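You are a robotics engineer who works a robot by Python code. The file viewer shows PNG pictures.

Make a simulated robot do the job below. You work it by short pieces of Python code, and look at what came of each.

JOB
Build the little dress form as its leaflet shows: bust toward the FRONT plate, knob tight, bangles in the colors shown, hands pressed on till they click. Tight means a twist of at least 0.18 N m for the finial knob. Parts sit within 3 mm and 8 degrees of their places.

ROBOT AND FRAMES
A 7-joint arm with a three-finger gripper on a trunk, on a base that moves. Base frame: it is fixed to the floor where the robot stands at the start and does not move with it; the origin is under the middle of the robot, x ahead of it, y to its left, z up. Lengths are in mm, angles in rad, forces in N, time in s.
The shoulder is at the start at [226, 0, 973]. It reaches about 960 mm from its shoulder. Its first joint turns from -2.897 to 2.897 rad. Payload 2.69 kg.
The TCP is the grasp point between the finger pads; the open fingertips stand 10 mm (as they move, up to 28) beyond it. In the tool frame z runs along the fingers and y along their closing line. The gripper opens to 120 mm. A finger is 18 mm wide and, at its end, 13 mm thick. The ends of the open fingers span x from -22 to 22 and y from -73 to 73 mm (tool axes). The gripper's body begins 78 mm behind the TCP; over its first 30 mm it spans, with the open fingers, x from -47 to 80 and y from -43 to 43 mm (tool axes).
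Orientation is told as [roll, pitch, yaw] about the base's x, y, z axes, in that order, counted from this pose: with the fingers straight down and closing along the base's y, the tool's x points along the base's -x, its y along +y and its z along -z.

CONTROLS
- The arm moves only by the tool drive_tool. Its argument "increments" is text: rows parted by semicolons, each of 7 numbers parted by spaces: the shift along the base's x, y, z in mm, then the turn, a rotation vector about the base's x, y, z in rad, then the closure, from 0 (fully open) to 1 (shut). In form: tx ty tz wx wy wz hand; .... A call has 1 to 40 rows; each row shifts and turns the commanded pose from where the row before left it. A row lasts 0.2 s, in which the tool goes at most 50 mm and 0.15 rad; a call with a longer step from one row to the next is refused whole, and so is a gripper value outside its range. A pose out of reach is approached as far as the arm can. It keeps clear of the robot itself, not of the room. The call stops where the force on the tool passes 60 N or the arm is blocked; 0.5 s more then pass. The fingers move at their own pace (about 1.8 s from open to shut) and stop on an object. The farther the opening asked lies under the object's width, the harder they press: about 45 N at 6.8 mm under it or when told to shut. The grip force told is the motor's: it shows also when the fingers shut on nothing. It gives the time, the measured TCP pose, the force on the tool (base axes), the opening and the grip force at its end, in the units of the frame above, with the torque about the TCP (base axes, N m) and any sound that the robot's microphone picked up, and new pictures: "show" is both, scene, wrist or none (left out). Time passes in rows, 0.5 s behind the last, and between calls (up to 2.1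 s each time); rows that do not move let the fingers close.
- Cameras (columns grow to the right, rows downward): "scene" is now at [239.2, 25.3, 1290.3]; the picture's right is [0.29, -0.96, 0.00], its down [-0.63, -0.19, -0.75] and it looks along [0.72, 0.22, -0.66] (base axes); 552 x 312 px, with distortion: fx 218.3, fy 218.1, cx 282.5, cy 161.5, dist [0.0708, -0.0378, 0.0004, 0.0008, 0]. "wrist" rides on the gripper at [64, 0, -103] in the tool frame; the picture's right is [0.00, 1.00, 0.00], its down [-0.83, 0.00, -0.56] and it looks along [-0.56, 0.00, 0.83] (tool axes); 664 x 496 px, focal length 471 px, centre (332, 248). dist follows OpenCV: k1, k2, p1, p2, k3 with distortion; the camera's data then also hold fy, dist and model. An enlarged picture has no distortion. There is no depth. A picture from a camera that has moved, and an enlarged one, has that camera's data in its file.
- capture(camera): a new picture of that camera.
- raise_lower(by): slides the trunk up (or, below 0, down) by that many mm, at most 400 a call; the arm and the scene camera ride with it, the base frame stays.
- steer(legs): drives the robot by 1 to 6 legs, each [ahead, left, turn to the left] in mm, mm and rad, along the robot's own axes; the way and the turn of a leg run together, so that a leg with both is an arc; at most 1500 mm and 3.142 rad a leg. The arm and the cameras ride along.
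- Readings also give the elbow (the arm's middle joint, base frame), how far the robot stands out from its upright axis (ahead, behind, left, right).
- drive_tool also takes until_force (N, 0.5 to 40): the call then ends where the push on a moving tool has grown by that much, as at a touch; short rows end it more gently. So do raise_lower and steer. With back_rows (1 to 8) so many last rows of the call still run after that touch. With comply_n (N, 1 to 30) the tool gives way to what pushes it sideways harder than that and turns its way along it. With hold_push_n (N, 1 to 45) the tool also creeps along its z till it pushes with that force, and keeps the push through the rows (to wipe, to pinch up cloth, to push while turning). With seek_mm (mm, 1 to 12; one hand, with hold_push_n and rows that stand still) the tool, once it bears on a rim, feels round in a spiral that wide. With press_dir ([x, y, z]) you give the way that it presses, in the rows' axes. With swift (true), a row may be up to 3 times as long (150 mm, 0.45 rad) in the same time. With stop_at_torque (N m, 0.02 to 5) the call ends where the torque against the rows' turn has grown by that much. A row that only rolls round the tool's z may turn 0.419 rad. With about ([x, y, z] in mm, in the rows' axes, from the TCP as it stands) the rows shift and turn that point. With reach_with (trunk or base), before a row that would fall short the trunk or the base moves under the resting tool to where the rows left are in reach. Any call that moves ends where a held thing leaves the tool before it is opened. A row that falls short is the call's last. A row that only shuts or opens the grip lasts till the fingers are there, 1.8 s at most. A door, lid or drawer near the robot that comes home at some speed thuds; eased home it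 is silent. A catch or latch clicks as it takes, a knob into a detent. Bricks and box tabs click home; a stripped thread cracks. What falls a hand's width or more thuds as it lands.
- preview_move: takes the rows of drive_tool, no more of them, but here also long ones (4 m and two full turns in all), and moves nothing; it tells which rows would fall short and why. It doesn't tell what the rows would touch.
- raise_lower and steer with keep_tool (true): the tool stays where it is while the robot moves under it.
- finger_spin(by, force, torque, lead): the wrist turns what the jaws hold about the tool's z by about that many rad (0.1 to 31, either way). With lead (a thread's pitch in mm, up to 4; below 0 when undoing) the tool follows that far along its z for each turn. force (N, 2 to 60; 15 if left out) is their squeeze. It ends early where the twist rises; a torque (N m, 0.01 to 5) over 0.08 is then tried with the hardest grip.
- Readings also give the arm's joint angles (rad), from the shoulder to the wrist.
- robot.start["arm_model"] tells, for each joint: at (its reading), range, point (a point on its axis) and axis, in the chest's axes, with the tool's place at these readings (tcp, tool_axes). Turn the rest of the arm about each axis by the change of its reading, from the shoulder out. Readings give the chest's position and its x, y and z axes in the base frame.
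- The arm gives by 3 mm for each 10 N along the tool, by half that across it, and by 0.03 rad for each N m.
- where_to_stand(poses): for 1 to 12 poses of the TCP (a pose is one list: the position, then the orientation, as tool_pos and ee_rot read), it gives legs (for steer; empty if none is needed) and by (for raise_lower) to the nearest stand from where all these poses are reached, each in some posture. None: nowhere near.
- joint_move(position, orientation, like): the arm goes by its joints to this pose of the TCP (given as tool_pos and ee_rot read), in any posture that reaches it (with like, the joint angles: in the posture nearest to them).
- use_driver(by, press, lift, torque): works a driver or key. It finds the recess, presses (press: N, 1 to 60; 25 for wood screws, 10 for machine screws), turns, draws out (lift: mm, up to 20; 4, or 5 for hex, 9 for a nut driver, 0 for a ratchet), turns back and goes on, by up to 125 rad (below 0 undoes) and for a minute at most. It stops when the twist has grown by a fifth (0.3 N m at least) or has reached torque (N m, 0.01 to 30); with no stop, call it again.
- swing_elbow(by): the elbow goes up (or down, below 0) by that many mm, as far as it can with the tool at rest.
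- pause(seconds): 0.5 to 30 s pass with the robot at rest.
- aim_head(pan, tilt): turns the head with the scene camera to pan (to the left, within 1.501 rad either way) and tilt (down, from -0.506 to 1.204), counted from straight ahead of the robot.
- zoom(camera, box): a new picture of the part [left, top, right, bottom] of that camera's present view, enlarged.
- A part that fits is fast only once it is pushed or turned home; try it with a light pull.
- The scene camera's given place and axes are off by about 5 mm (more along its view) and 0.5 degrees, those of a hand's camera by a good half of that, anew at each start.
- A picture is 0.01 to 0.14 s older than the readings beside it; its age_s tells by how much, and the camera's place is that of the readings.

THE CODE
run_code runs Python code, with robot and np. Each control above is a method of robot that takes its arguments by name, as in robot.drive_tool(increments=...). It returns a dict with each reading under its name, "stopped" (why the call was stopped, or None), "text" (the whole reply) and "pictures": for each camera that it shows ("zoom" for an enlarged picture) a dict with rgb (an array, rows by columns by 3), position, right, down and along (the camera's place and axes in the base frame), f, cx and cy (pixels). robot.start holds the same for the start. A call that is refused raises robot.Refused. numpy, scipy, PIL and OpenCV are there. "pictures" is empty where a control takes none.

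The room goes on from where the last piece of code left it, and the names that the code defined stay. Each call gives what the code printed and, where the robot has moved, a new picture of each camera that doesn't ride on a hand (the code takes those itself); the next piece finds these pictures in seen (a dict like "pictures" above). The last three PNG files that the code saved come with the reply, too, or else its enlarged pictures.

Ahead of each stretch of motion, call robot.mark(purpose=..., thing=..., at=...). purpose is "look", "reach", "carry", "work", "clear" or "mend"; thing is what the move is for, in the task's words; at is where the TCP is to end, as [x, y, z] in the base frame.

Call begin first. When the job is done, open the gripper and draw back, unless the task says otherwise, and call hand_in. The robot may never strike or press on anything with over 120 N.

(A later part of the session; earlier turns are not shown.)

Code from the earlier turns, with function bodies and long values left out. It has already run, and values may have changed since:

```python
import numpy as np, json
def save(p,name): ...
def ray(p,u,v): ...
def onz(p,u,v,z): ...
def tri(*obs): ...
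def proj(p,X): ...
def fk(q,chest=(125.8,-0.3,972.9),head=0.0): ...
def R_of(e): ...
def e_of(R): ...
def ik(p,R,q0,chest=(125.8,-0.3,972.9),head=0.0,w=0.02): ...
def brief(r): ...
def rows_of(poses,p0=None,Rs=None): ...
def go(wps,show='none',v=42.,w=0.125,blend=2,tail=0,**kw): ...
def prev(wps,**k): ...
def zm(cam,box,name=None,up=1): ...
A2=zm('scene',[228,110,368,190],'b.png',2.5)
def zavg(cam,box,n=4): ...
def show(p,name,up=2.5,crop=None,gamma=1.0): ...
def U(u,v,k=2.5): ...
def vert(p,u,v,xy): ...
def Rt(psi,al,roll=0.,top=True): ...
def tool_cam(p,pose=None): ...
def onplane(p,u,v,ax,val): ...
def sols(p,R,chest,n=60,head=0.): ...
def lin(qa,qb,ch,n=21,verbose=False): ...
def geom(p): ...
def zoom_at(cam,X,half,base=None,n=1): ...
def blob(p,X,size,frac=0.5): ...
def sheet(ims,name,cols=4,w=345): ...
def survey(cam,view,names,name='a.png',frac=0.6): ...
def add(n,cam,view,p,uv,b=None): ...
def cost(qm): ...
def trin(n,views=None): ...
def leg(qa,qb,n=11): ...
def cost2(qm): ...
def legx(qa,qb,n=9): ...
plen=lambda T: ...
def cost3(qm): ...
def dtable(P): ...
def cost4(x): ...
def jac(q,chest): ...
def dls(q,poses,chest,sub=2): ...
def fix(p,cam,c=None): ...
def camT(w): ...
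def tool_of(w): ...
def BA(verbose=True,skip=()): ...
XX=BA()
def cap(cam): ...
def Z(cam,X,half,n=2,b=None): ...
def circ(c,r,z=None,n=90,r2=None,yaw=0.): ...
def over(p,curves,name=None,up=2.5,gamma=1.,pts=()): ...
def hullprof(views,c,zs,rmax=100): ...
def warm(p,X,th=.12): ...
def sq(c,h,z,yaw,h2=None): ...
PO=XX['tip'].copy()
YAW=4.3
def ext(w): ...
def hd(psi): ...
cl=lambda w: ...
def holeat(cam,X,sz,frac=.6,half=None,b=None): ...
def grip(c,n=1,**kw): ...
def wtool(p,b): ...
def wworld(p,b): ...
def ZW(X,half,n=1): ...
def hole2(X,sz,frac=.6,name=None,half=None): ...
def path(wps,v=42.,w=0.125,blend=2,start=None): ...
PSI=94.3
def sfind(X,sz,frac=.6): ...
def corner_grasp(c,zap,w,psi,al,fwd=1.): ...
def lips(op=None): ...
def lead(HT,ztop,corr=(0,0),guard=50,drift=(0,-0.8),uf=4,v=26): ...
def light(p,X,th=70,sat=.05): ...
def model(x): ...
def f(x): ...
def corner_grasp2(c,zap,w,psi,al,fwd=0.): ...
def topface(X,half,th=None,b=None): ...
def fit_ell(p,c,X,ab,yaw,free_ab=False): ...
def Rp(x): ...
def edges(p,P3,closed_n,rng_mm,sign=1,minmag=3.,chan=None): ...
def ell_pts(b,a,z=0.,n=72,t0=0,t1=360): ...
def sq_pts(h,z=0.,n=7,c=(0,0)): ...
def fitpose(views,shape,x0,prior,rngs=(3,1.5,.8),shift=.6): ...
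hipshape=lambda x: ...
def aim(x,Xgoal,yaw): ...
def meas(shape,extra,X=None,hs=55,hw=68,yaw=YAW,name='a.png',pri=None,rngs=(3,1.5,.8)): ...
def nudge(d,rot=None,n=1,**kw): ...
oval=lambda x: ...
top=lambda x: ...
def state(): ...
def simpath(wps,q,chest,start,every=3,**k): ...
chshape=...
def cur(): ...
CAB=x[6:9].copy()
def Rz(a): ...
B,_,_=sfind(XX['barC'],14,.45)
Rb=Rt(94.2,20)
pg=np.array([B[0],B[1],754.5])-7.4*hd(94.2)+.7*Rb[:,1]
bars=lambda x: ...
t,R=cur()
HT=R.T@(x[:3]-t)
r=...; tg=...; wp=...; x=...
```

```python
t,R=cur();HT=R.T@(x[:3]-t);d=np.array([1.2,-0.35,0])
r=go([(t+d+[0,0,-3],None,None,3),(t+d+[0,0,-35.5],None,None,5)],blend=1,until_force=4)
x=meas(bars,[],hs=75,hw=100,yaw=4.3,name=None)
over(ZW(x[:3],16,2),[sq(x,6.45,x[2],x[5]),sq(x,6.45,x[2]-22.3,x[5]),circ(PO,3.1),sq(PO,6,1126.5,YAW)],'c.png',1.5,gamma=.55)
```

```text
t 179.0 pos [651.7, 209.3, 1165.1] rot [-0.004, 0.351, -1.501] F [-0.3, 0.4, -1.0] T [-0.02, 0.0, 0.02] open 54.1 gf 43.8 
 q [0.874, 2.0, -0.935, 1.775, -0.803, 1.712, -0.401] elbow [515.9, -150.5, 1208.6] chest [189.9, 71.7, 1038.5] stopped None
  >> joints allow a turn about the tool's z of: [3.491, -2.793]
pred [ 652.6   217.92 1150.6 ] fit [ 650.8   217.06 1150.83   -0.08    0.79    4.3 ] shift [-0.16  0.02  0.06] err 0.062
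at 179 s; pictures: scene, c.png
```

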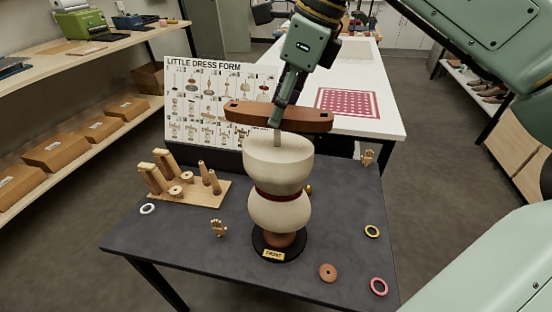

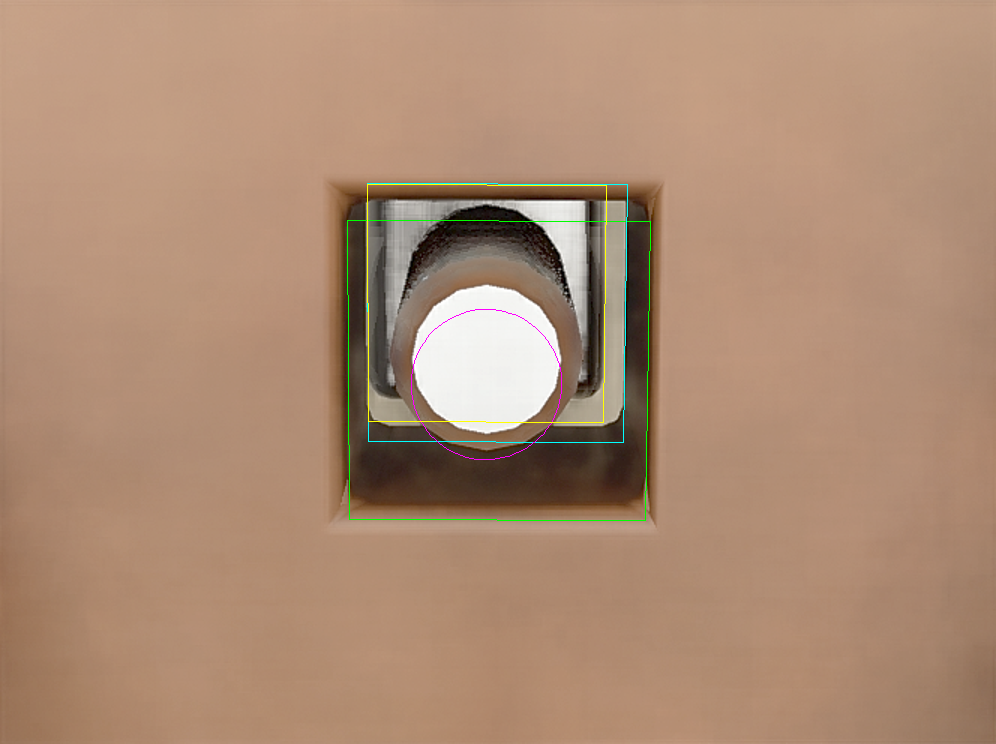

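```python
t,R=cur();HT=R.T@(x[:3]-t);d=np.array([-0.45,0.35,0])
r=go([(t+d+[0,0,-.7],None,None,1.2),(t+d+[0,0,-6],None,None,2),(t+d+[0,0,-53],None,None,5),(t+d+[0,0,-64],None,None,2.5)],blend=.3,until_force=5)
x=meas(bars,[],hs=75,hw=100,yaw=4.3)
```

```text
t 180.3 pos [652.0, 209.3, 1164.2] rot [-0.004, 0.351, -1.501] F [-0.1, -0.8, -0.4] T [-0.04, 0.01, 0.01] open 54.1 gf 43.2 
 q [0.874, 2.0, -0.935, 1.777, -0.805, 1.709, -0.398] elbow [515.9, -150.5, 1208.6] chest [190.0, 71.6, 1038.4] stopped stopped in row 4: the force on the tool changed by as much as was asked; the commanded pose now lies on the row's line, as far along as the tool got
  >> joints allow a turn about the tool's z of: [3.491, -2.793]
  >> stopped in row 4: the force on the tool changed by as much as was asked; the commanded pose now lies on the row's line, as far along as the tool got
pred [ 650.78  217.15 1150.08] fit [ 650.7   218.05 1150.07   -0.09    1.12    4.24] shift [-0.19  0.19  1.42] err 0.07
at 180 s; pictures: scene, a.png
```

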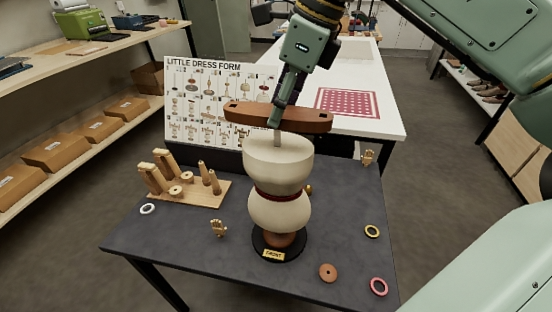

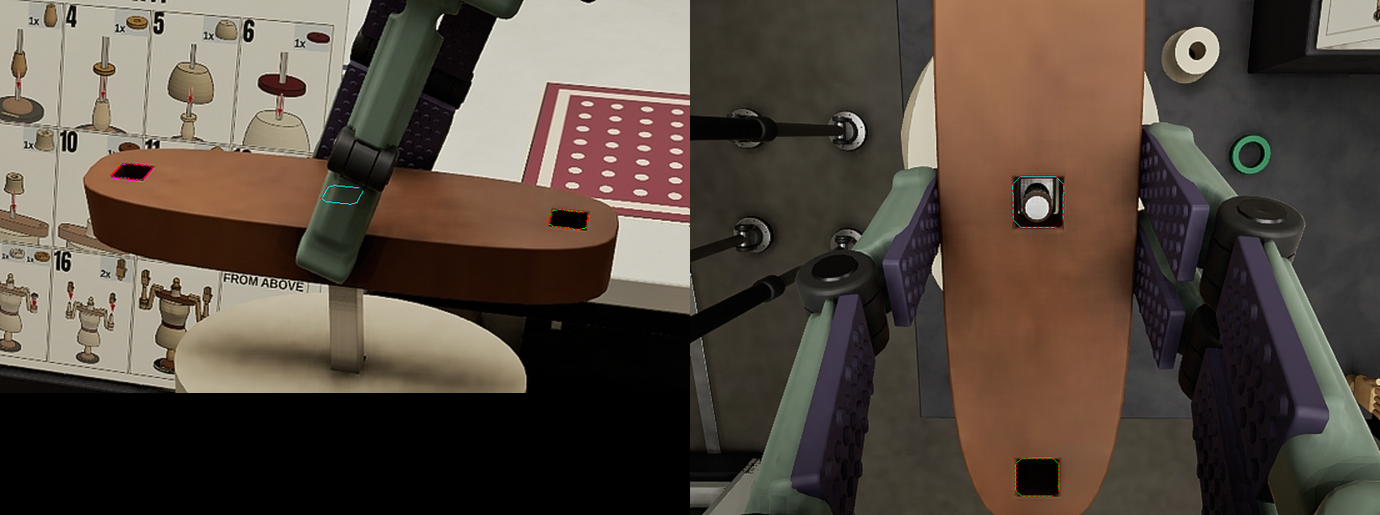

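```python
over(ZW(x[:3],12,4),[],'c.png',2,gamma=.4)
```

```text
at 180 s; pictures: c.png
```

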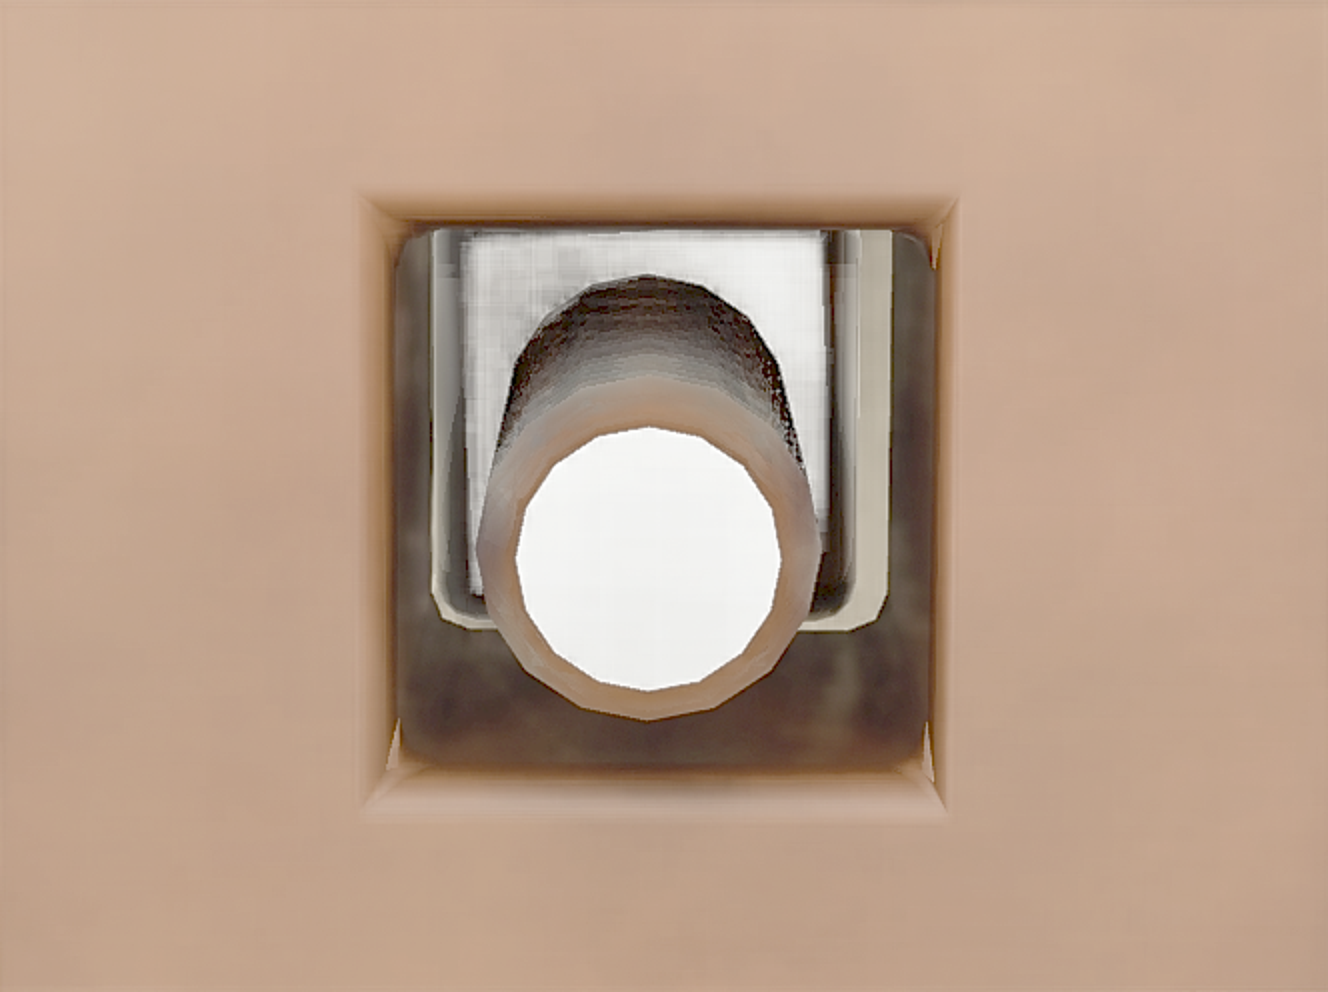

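```python
r=nudge([-0.55,-0.5,0])
over(ZW(x[:3],12,3),[],'c.png',2,gamma=.4)
```

```text
t 180.7 pos [651.6, 209.7, 1164.1] rot [-0.004, 0.351, -1.501] F [-0.3, 0.9, -1.0] T [-0.01, -0.03, 0.0] open 54.1 gf 44.0 
 q [0.873, 2.0, -0.935, 1.775, -0.803, 1.71, -0.398] elbow [515.9, -150.5, 1208.6] chest [190.0, 71.6, 1038.5] stopped None
  >> joints allow a turn about the tool's z of: [3.491, -2.793]
at 181 s; pictures: scene, c.png
```

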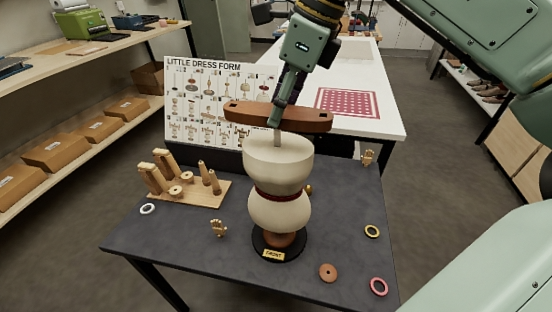

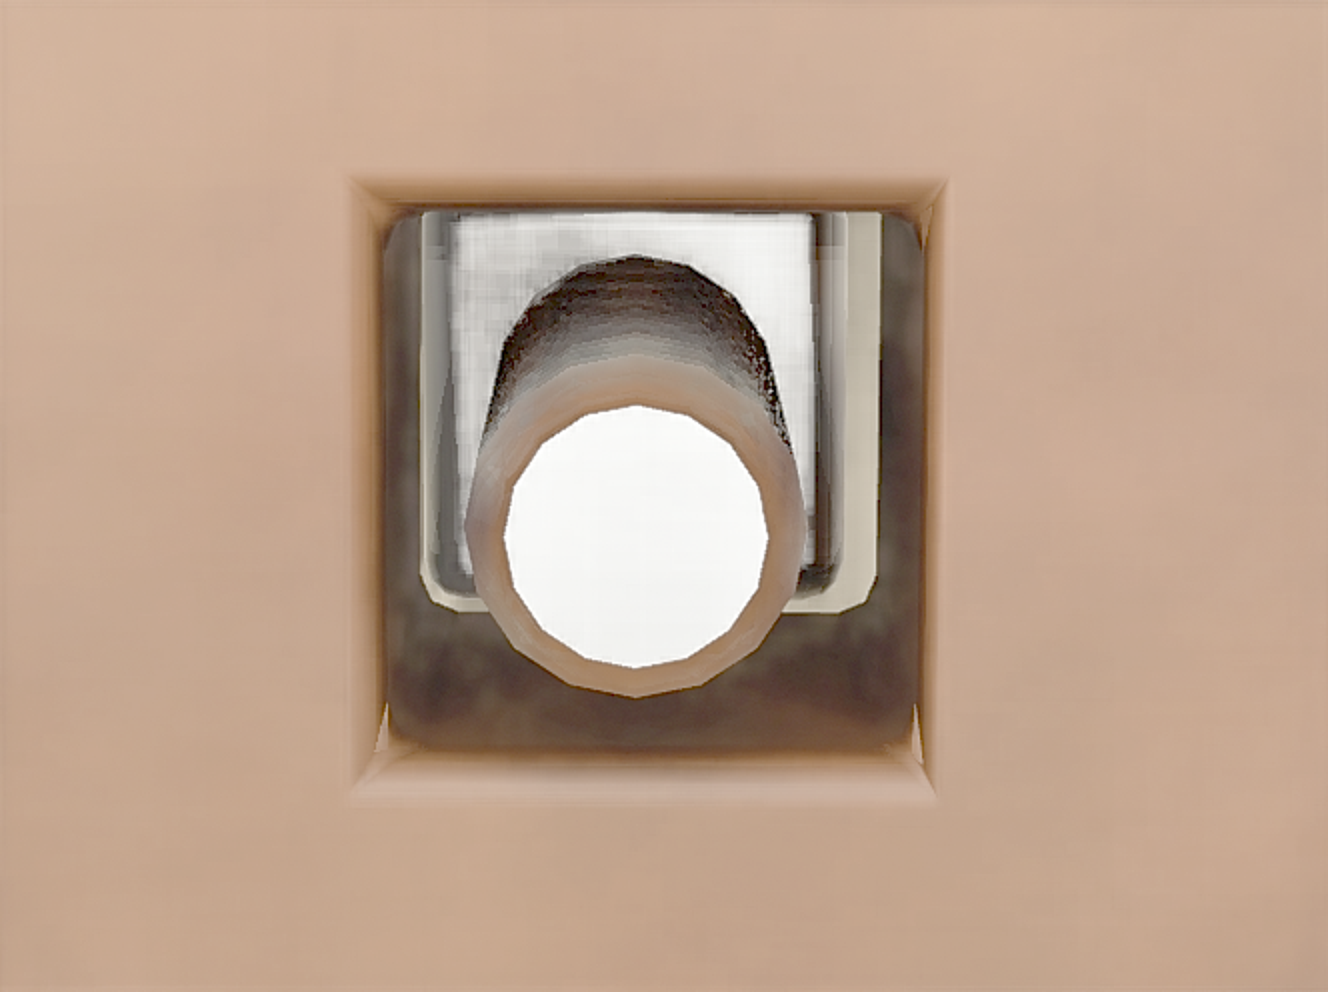

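```python
t,R=cur()
r=go([(t+[-.1,-.1,-6],None,None,2),(t+[-.1,-.1,-52],None,None,5),(t+[-.1,-.1,-63],None,None,2.5)],blend=.3,until_force=8)
x=meas(bars,[],hs=75,hw=100,yaw=4.3)
over(ZW(x[:3],12,3),[],'c.png',1.5,gamma=.4)
```

```text
t 184.6 pos [652.1, 209.4, 1108.4] rot [-0.004, 0.351, -1.501] F [-2.2, -1.4, 0.5] T [-0.02, 0.02, 0.06] open 54.1 gf 43.8 
 q [0.902, 1.918, -0.995, 1.909, -0.869, 1.627, -0.386] elbow [518.8, -170.3, 1180.5] chest [189.8, 71.6, 1038.3] stopped stopped in row 17: the force on the tool changed by as much as was asked; the commanded pose now lies on the row's line, as far along as the tool got
  >> joints allow a turn about the tool's z of: [3.491, -2.793]
  >> stopped in row 17: the force on the tool changed by as much as was asked; the commanded pose now lies on the row's line, as far along as the tool got
pred [ 650.92  217.23 1094.33] fit [ 650.91  218.04 1095.15   -0.2     1.56    4.19] shift [-0.18  0.64  1.12] err 0.078
at 185 s; pictures: scene, a.png, c.png
```

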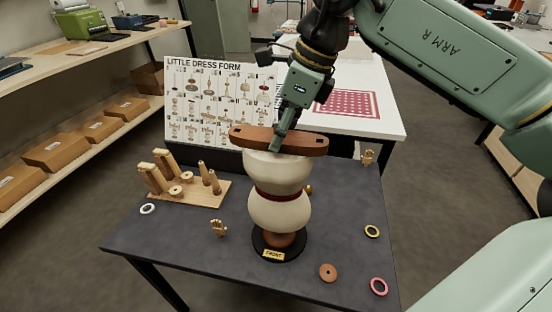

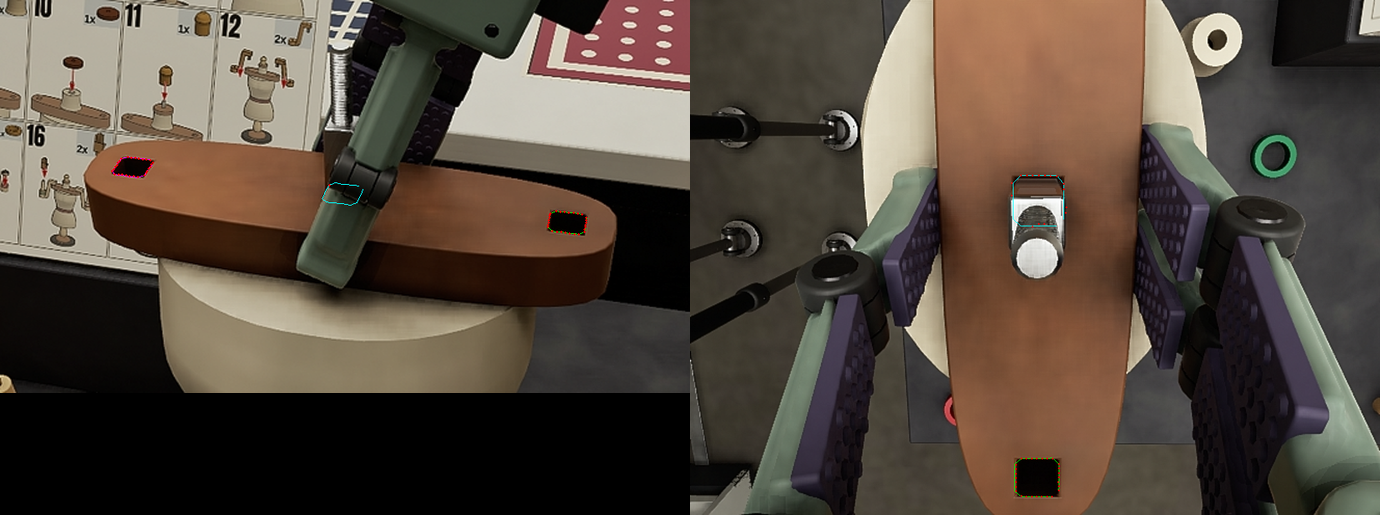

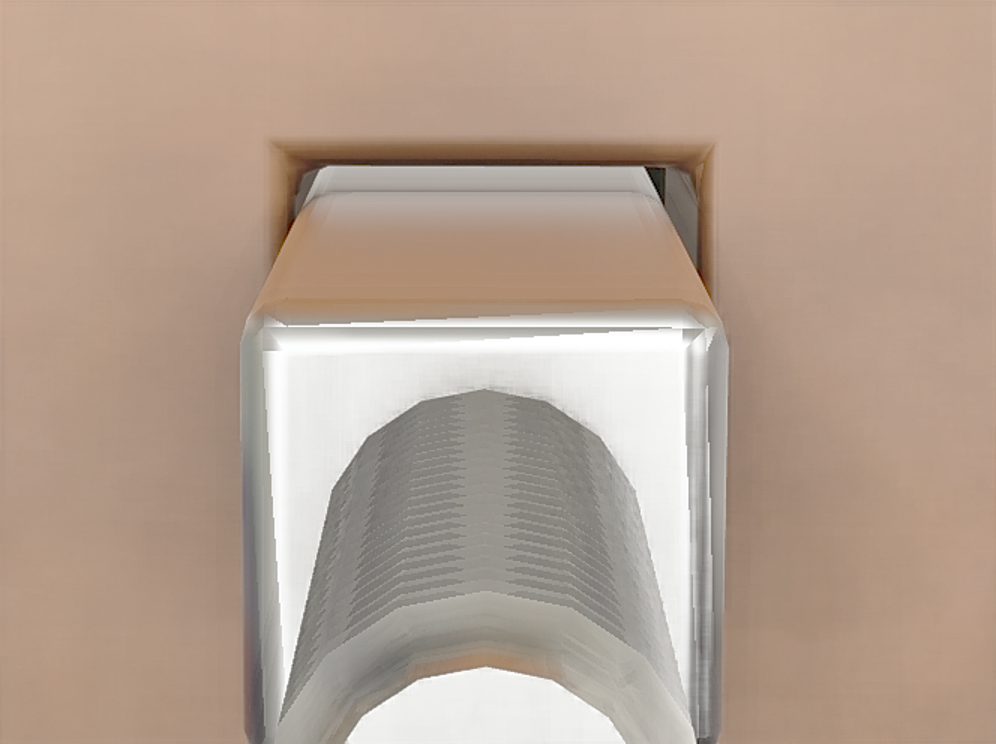

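```python
def form_pts(arms=False):
    P=[]
    for z,b,a in[(734,85,85),(760,40,40),(845,57,81),(870,63,86),(900,58,78),(940,43,58),(956,44,60),(990,52,64),(1030,70,78),(1071,55,76),(1093,28,105),(1072,28,105),(1130,24,24),(1170,14,14)]:
        P.append(circ(PO,b,z,36,a,YAW))
    P.append(np.array([PO[:2].tolist()+[1093]])+np.outer(np.linspace(-105,105,11),hd(94.3)))
    if arms:
        for sg in(1,-1):
            for yy,z,r_ in[(90,1113,14),(120,1113,14),(125,1080,12),(135,1030,12),(140,985,12),(168,975,22),(168,1000,22),(168,1050,12),(168,1105,10)]+([(168,1150,24),(168,1185,20)] if arms>1 else []):
                P.append(circ(PO+sg*yy*hd(94.3),r_,z,10))
    return np.vstack(P)
def segd(P,a,b):
    u=np.clip((P-a)@(b-a)/((b-a)@(b-a)),0,1);return np.linalg.norm(P-a-u[:,None]*(b-a),axis=1).min()
def clear(q,chest,P):
    t,R,J,A=fk(q,chest)
    return dict(upper=segd(P,J[1],J[3])-65,fore=segd(P,J[3],J[5])-58,wrist=segd(P,J[5],t-120*R[:,2])-58,cam=np.linalg.norm(P-(t+R@[72,0,-115]),axis=1).min()-28)
def simc(wps,arms=False,q=None,chest=None,start=None,verbose=False,**k):
    q0,c0=state();q=q0 if q is None else q;chest=c0 if chest is None else chest
    ps=path(wps,start=start,**k);out=dls(q,ps,chest);P=form_pts(arms);C=[clear(q_,chest,P) for q_,e in out]
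    print('rows',len(ps),'min clearance',{k:int(min(c[k] for c in C)) for k in C[0]},'max ik err',round(max(e for q_,e in out),1),'end q',out[-1][0],'elbow',np.round(fk(out[-1][0],chest)[2][3]))
    if verbose:
        for (q_,e),p,c in list(zip(out,ps,C))[::3]: print(np.round(p[0]),q_,np.round(fk(q_,chest)[2][3]),{k:int(v) for k,v in c.items()})
    return out[-1][0],ps[-1]
t,R=cur();N=XX['neck'].copy()
Rn_=Rt(102,38);pn=np.array([N[0],N[1],747.5])-22.5*Rn_[:,2];print(pn)
wp=[(t-25*hd(PSI)+[0,0,38],None,None,18),(t-75*hd(PSI)+[35,0,62],None,None,32),([800,150,1120],Rt(100,32),None,42),([835,240,930],Rn_,cl(62),42),(pn+[8,-25,62],Rn_,None,32)]
simc(wp+[(pn,Rn_,None)],verbose=True);prev(wp)
a2=fix(A2,'scene');print('box corner',onz(a2,*U(278,428),720),onz(a2,*U(0,392),720))
```

```text
[805.82 319.68 765.23]
rows 20 min clearance {'upper': 167, 'fore': 47, 'wrist': 9, 'cam': 47} max ik err 0.2 end q [ 0.59  1.27 -1.48  1.55 -1.36  1.22 -0.92] elbow [595. -92. 933.]
[ 652.  207. 1112.] [ 0.9   1.92 -0.99  1.9  -0.86  1.64 -0.39] [ 518. -170. 1180.] {'upper': 229, 'fore': 122, 'wrist': 9, 'cam': 47}
[ 664.  172. 1151.] [ 0.93  1.94 -0.94  1.78 -0.83  1.74 -0.47] [ 508. -174. 1189.] {'upper': 235, 'fore': 171, 'wrist': 61, 'cam': 85}
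[ 742.  142. 1147.] [ 0.86  1.87 -1.    1.54 -0.91  1.8  -0.7 ] [ 534. -165. 1161.] {'upper': 219, 'fore': 183, 'wrist': 111, 'cam': 118}
[ 810.  176. 1066.] [ 0.74  1.69 -1.12  1.44 -1.01  1.68 -0.87] [ 574. -144. 1098.] {'upper': 188, 'fore': 130, 'wrist': 109, 'cam': 128}
[830. 228. 955.] [ 0.68  1.52 -1.24  1.48 -1.12  1.51 -0.92] [ 591. -128. 1031.] {'upper': 173, 'fore': 85, 'wrist': 75, 'cam': 99}
[822. 274. 865.] [ 0.64  1.4  -1.35  1.54 -1.23  1.37 -0.92] [ 596. -114.  983.] {'upper': 172, 'fore': 67, 'wrist': 73, 'cam': 85}
[807. 315. 776.] [ 0.6   1.28 -1.47  1.56 -1.35  1.23 -0.92] [595. -94. 939.] {'upper': 167, 'fore': 54, 'wrist': 53, 'cam': 92}
19 every row is in reach
box corner [871.13 333.63 720.  ] [859.75 455.   720.  ]
at 185 s; pictures: scene
```

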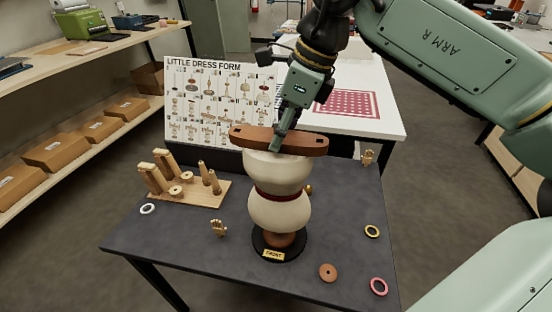

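```python
robot.mark(purpose='clear',thing='shoulder bar (step 8)',at=(t-75*hd(PSI)+[35,0,62]).tolist())
r=grip(cl(76))
robot.mark(purpose='reach',thing='neck (step 9)',at=pn.tolist())
wp[-1]=(pn+[4,-14,42],Rn_,None,28)
r=go(wp)
NW=ZW(N-[0,0,12],40,2);c,h=blob(NW,N,18,.6);Nw=onz(NW,*c,N[2]+1.5);print(Nw,N)
over(NW,[circ(Nw,9),circ(Nw,21),circ(Nw,25,721)],'a.png',1.5)
show(cap('wrist'),'b.png',1.5)
x,sh,e,ims=fitpose([Z('scene',[PO[0],PO[1],1093],75,2)],bars,[PO[0],PO[1],1093,0,0,4.3],[.3,.3,5,5,.3,5]);print(x);BARZ=x[2];ims[0].save('c.png')
```

```text
t 186.0 pos [652.1, 209.5, 1108.8] rot [-0.004, 0.351, -1.499] F [-0.5, -1.0, 0.2] T [0.02, 0.01, -0.02] open 76.4 gf 0.1 
 q [0.902, 1.92, -0.993, 1.909, -0.869, 1.628, -0.386] elbow [518.8, -170.3, 1180.5] chest [189.9, 71.6, 1038.5] stopped None
  >> mean force: [-0.32, -0.24, -0.3]
  >> joints allow a turn about the tool's z of: [3.491, -2.793]
t 190.5 pos [809.0, 305.8, 808.1] rot [0.005, 0.666, -1.359] F [0.6, 1.2, -0.4] T [-0.02, 0.02, 0.03] open 62.3 gf 0.0 
 q [0.618, 1.309, -1.422, 1.574, -1.33, 1.279, -0.897] elbow [596.4, -100.3, 948.7] chest [189.9, 71.6, 1038.5] stopped None
  >> joints allow a turn about the tool's z of: [4.712, -2.094]
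[802.7  333.21 756.5 ] [802.94 333.23 755.  ]
[ 650.28  217.85 1094.81   -0.3     1.12    3.89]
at 190 s; pictures: scene, a.png, b.png, c.png
```

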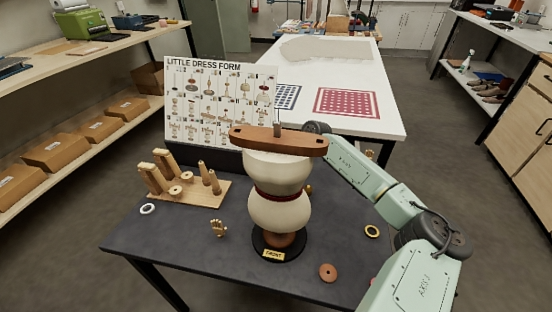

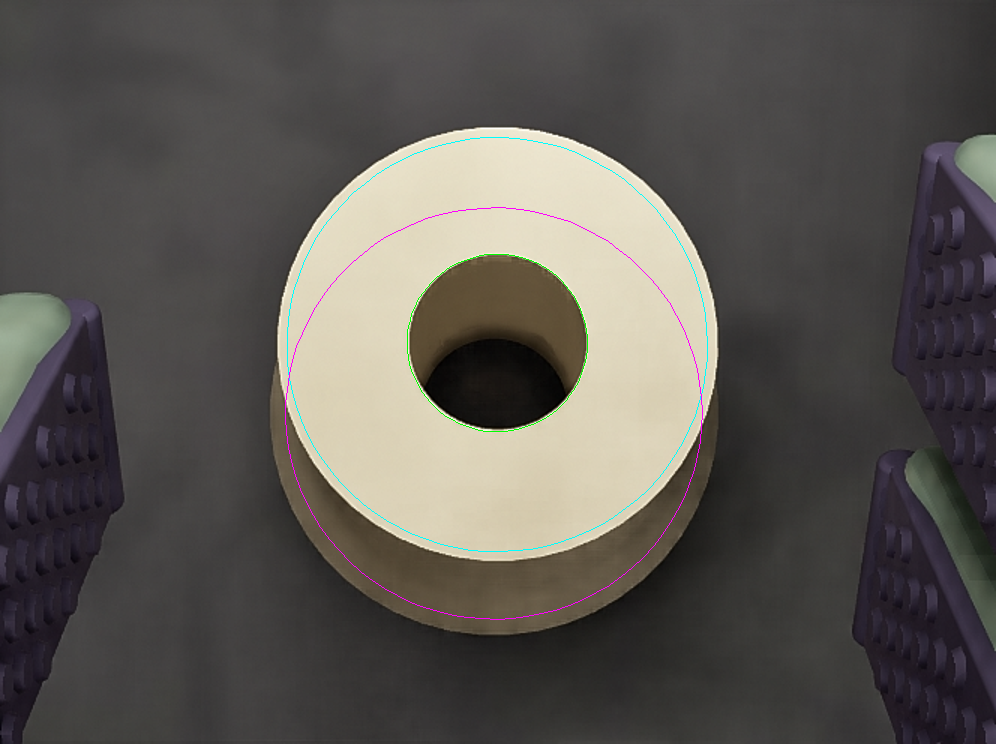

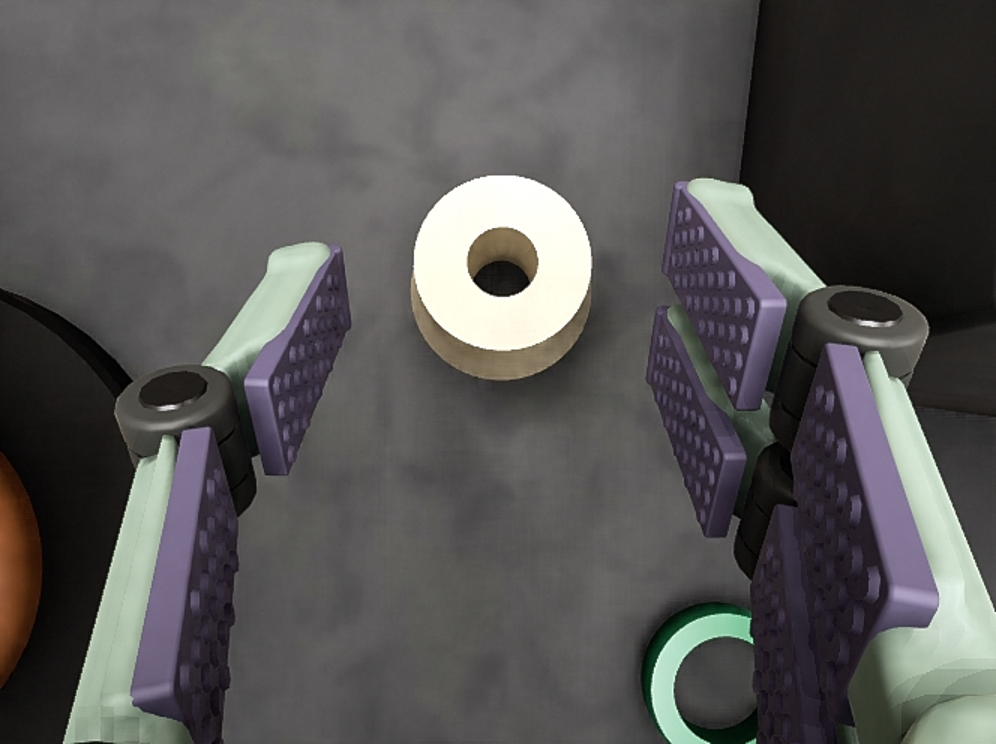

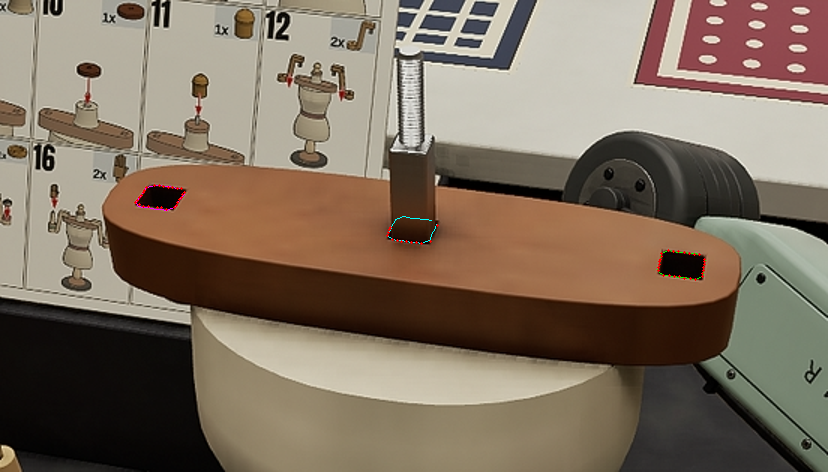

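```python
tg=pn+[Nw[0]-N[0],Nw[1]-N[1],2.0]+.7*Rn_[:,1]
r=go([(tg+[0,0,14],Rn_,None,18),(tg,Rn_,None,5)],blend=1,until_force=5)
if not r['stopped']: r=grip(cl(37),2)
rnd=lambda x:[(*ell_pts(x[6],x[6],n=48),1,None),(*ell_pts(8.9,8.9,n=24),-1,None)]
xw,sh,e,ims=fitpose([ZW(Nw,35,2)],rnd,[*Nw,0,0,0,22],[5,5,5,5,5,.01,.1]);print(xw,e);ims[0].save('a.png')
t,R=cur();HT=R.T@(xw[:3]-t)
if 41<r['opening']<47 and np.abs(xw[3:5]).max()<2.5:
    tg=np.array([PO[0],PO[1],1157+8+36])-R@HT
    wp=[(t+[0,0,25],None,None,14),(t+[14,-35,130],None,None,38),([815,215,1130],None,None,42),(tg+[70,-15,14],None,None,36),(tg+[15,-3,9],None,None,24),(tg,None,None,12)]
    simc(wp);prev(wp)
    robot.mark(purpose='carry',thing='neck (step 9)',at=(tg-[0,0,71]).tolist())
    r=go(wp,blend=2.5)
    x=meas(rnd,[22],hs=40,hw=35,yaw=0,name='b.png',pri=[.3])
    over(ZW(x[:3],16,2),[circ(x,8.9),circ(x,8.9,x[2]-36),circ(PO,3.1),sq(PO,6,1126.5,YAW)],'c.png',1.5,gamma=.7)
```

```text
t 192.9 pos [804.8, 319.1, 767.5] rot [-0.004, 0.663, -1.367] F [-0.3, 0.6, -0.3] T [0.01, 0.0, 0.05] open 62.3 gf 0.0 
 q [0.595, 1.26, -1.471, 1.552, -1.37, 1.232, -0.913] elbow [595.2, -89.5, 931.8] chest [189.9, 71.6, 1038.5] stopped None
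  >> joints allow a turn about the tool's z of: [4.712, -2.094]
t 194.3 pos [804.8, 319.2, 767.4] rot [-0.004, 0.663, -1.367] F [-0.1, 0.4, 0.7] T [0.01, -0.04, -0.02] open 46.4 gf 44.1 
 q [0.595, 1.26, -1.471, 1.552, -1.37, 1.232, -0.913] elbow [595.2, -89.5, 931.8] chest [189.9, 71.6, 1038.5] stopped None
  >> mean force: [0.1, 0.13, 0.13]
  >> joints allow a turn about the tool's z of: [4.712, -2.094]
[801.69 333.4  755.87  -0.17   0.03  -0.    22.02] 0.017540603913918283
rows 21 min clearance {'upper': 156, 'fore': 47, 'wrist': 52, 'cam': 80} max ik err 0.2 end q [ 0.84  1.84 -0.81  1.68 -0.72  1.7  -0.5 ] elbow [ 536. -165. 1158.]
21 every row is in reach
t 198.8 pos [654.8, 203.8, 1211.8] rot [-0.004, 0.663, -1.367] F [-0.3, 0.0, 0.0] T [-0.01, -0.01, 0.0] open 46.4 gf 44.6 
 q [0.848, 1.85, -0.817, 1.669, -0.716, 1.695, -0.513] elbow [532.4, -162.4, 1159.0] chest [189.7, 72.1, 1036.8] stopped None
  >> joints allow a turn about the tool's z of: [3.84, -2.618]
pred [ 651.3   218.12 1200.83] fit [ 651.3   217.02 1200.58    0.08   -0.05    0.     22.04] shift [-0.03  1.13 -0.02] err 0.021
at 199 s; pictures: scene, a.png, b.png, c.png
```

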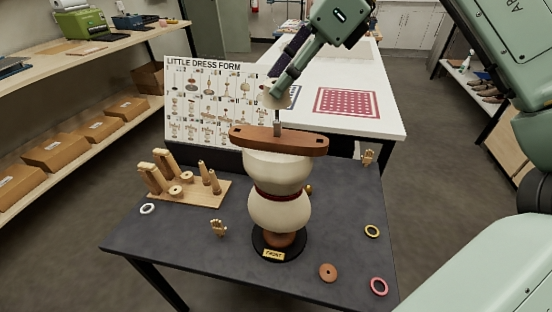

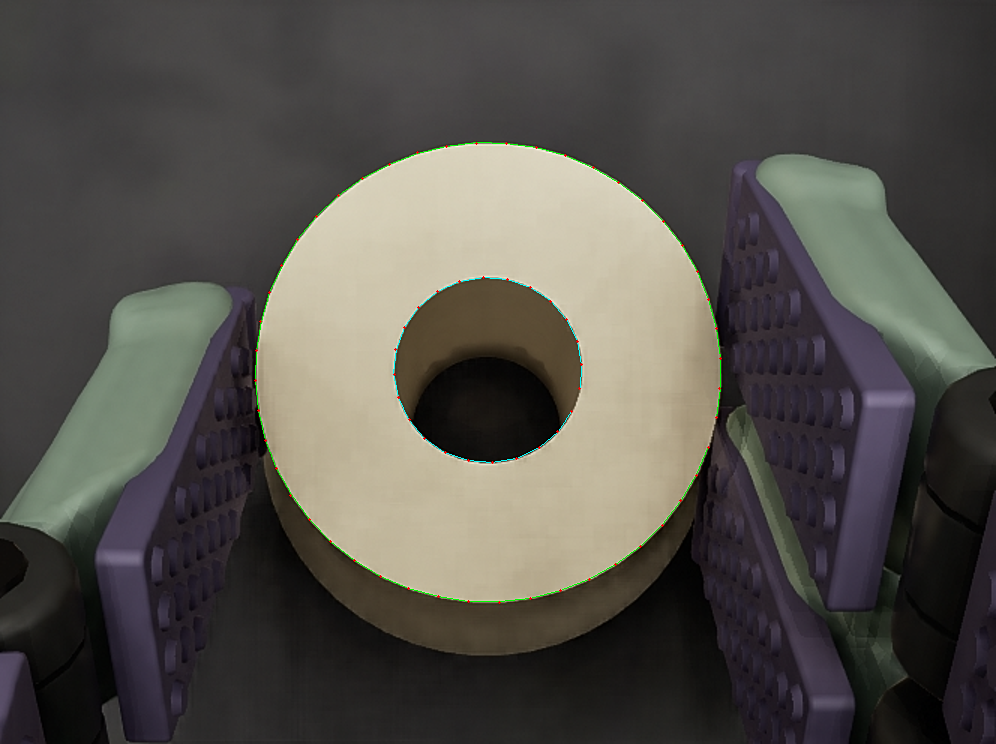

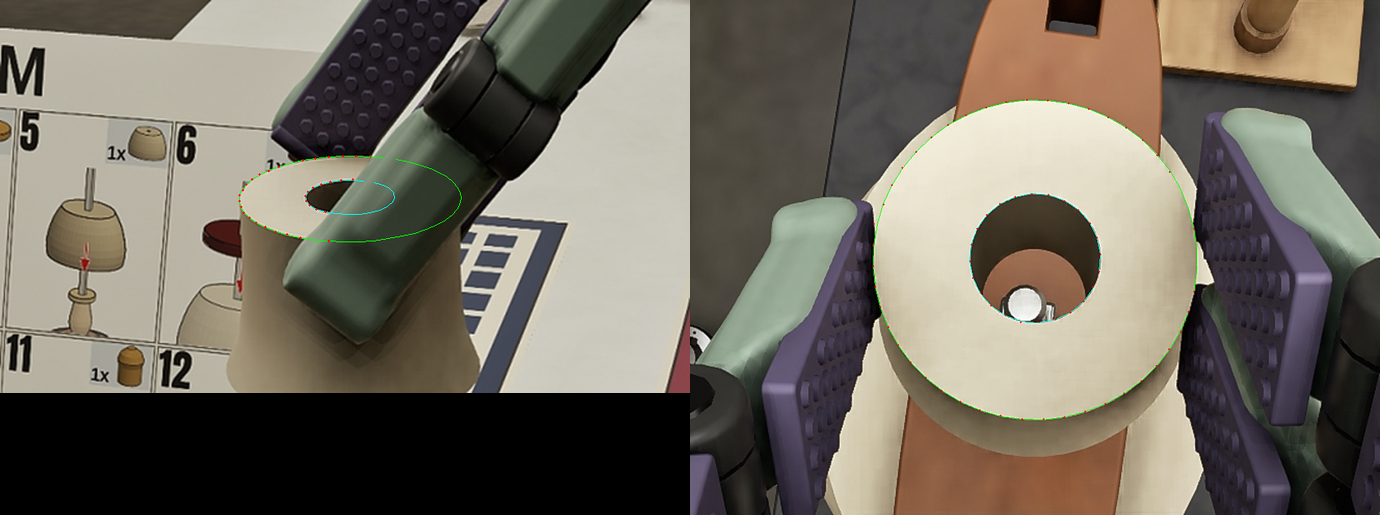

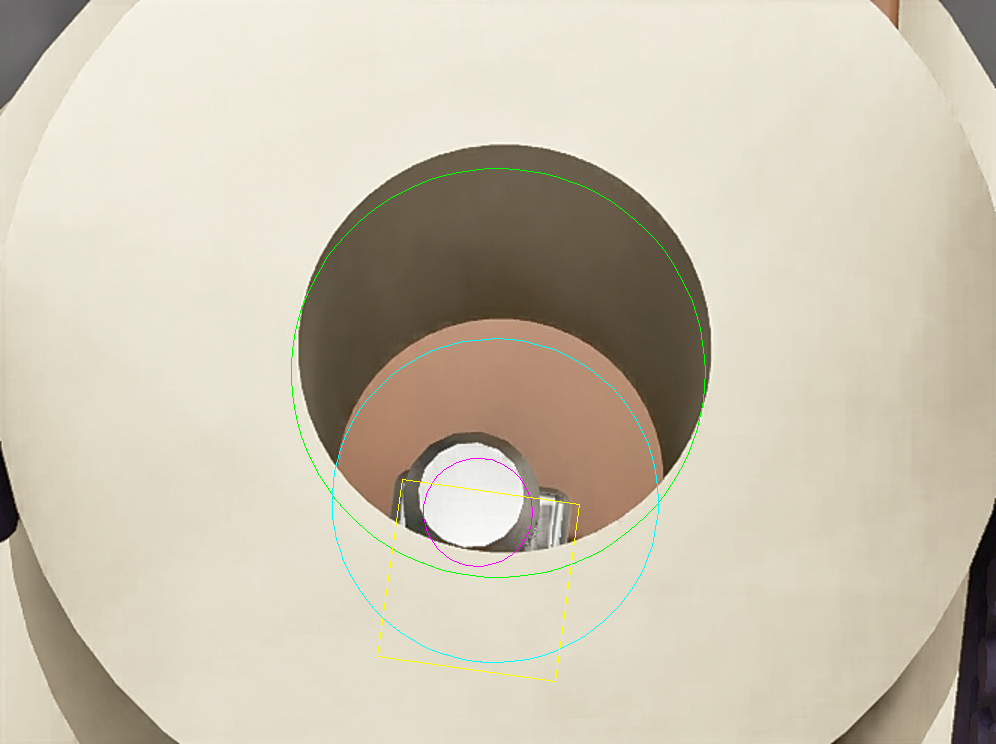

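```python
t,R=cur();HT=R.T@(x[:3]-t);d=np.array([-1.6,0,0])
r=go([(t+d+[0,0,-3],None,None,3),(t+d+[0,0,-64],None,None,5),(t+d+[0,0,-75],None,None,2.5)],blend=.5,until_force=6)
x=meas(rnd,[22],hs=45,hw=35,yaw=0,name='b.png',pri=[.3])
over(ZW(x[:3],16,2),[],'c.png',1.5,gamma=.6)
Kc,_,_=sfind(XX['cap'],10,.45);print(Kc,XX['cap']);CP=Z('scene',Kc-[0,0,3],30,3);over(CP,[circ(Kc,4.6),circ(Kc,24,720),circ(Kc,24,727)],'a.png',gamma=.6)
```

```text
t 203.2 pos [652.4, 203.4, 1143.4] rot [-0.002, 0.663, -1.367] F [0.4, -0.7, -0.2] T [0.01, -0.05, 0.01] open 46.4 gf 43.9 
 q [0.901, 1.723, -0.878, 1.848, -0.792, 1.613, -0.52] elbow [525.7, -185.3, 1114.0] chest [189.7, 72.1, 1036.8] stopped stopped in row 19: the force on the tool changed by as much as was asked; the commanded pose now lies on the row's line, as far along as the tool got
  >> joints allow a turn about the tool's z of: [3.84, -2.618]
  >> stopped in row 19: the force on the tool changed by as much as was asked; the commanded pose now lies on the row's line, as far along as the tool got
pred [ 649.06  216.52 1132.04] fit [ 649.01  216.69 1131.41    0.09    0.16   -0.     22.08] shift [0.02 1.03 0.37] err 0.021
[582.87  58.99 729.14] [582.85  58.92 729.14]
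at 203 s; pictures: scene, b.png, c.png, a.png
```

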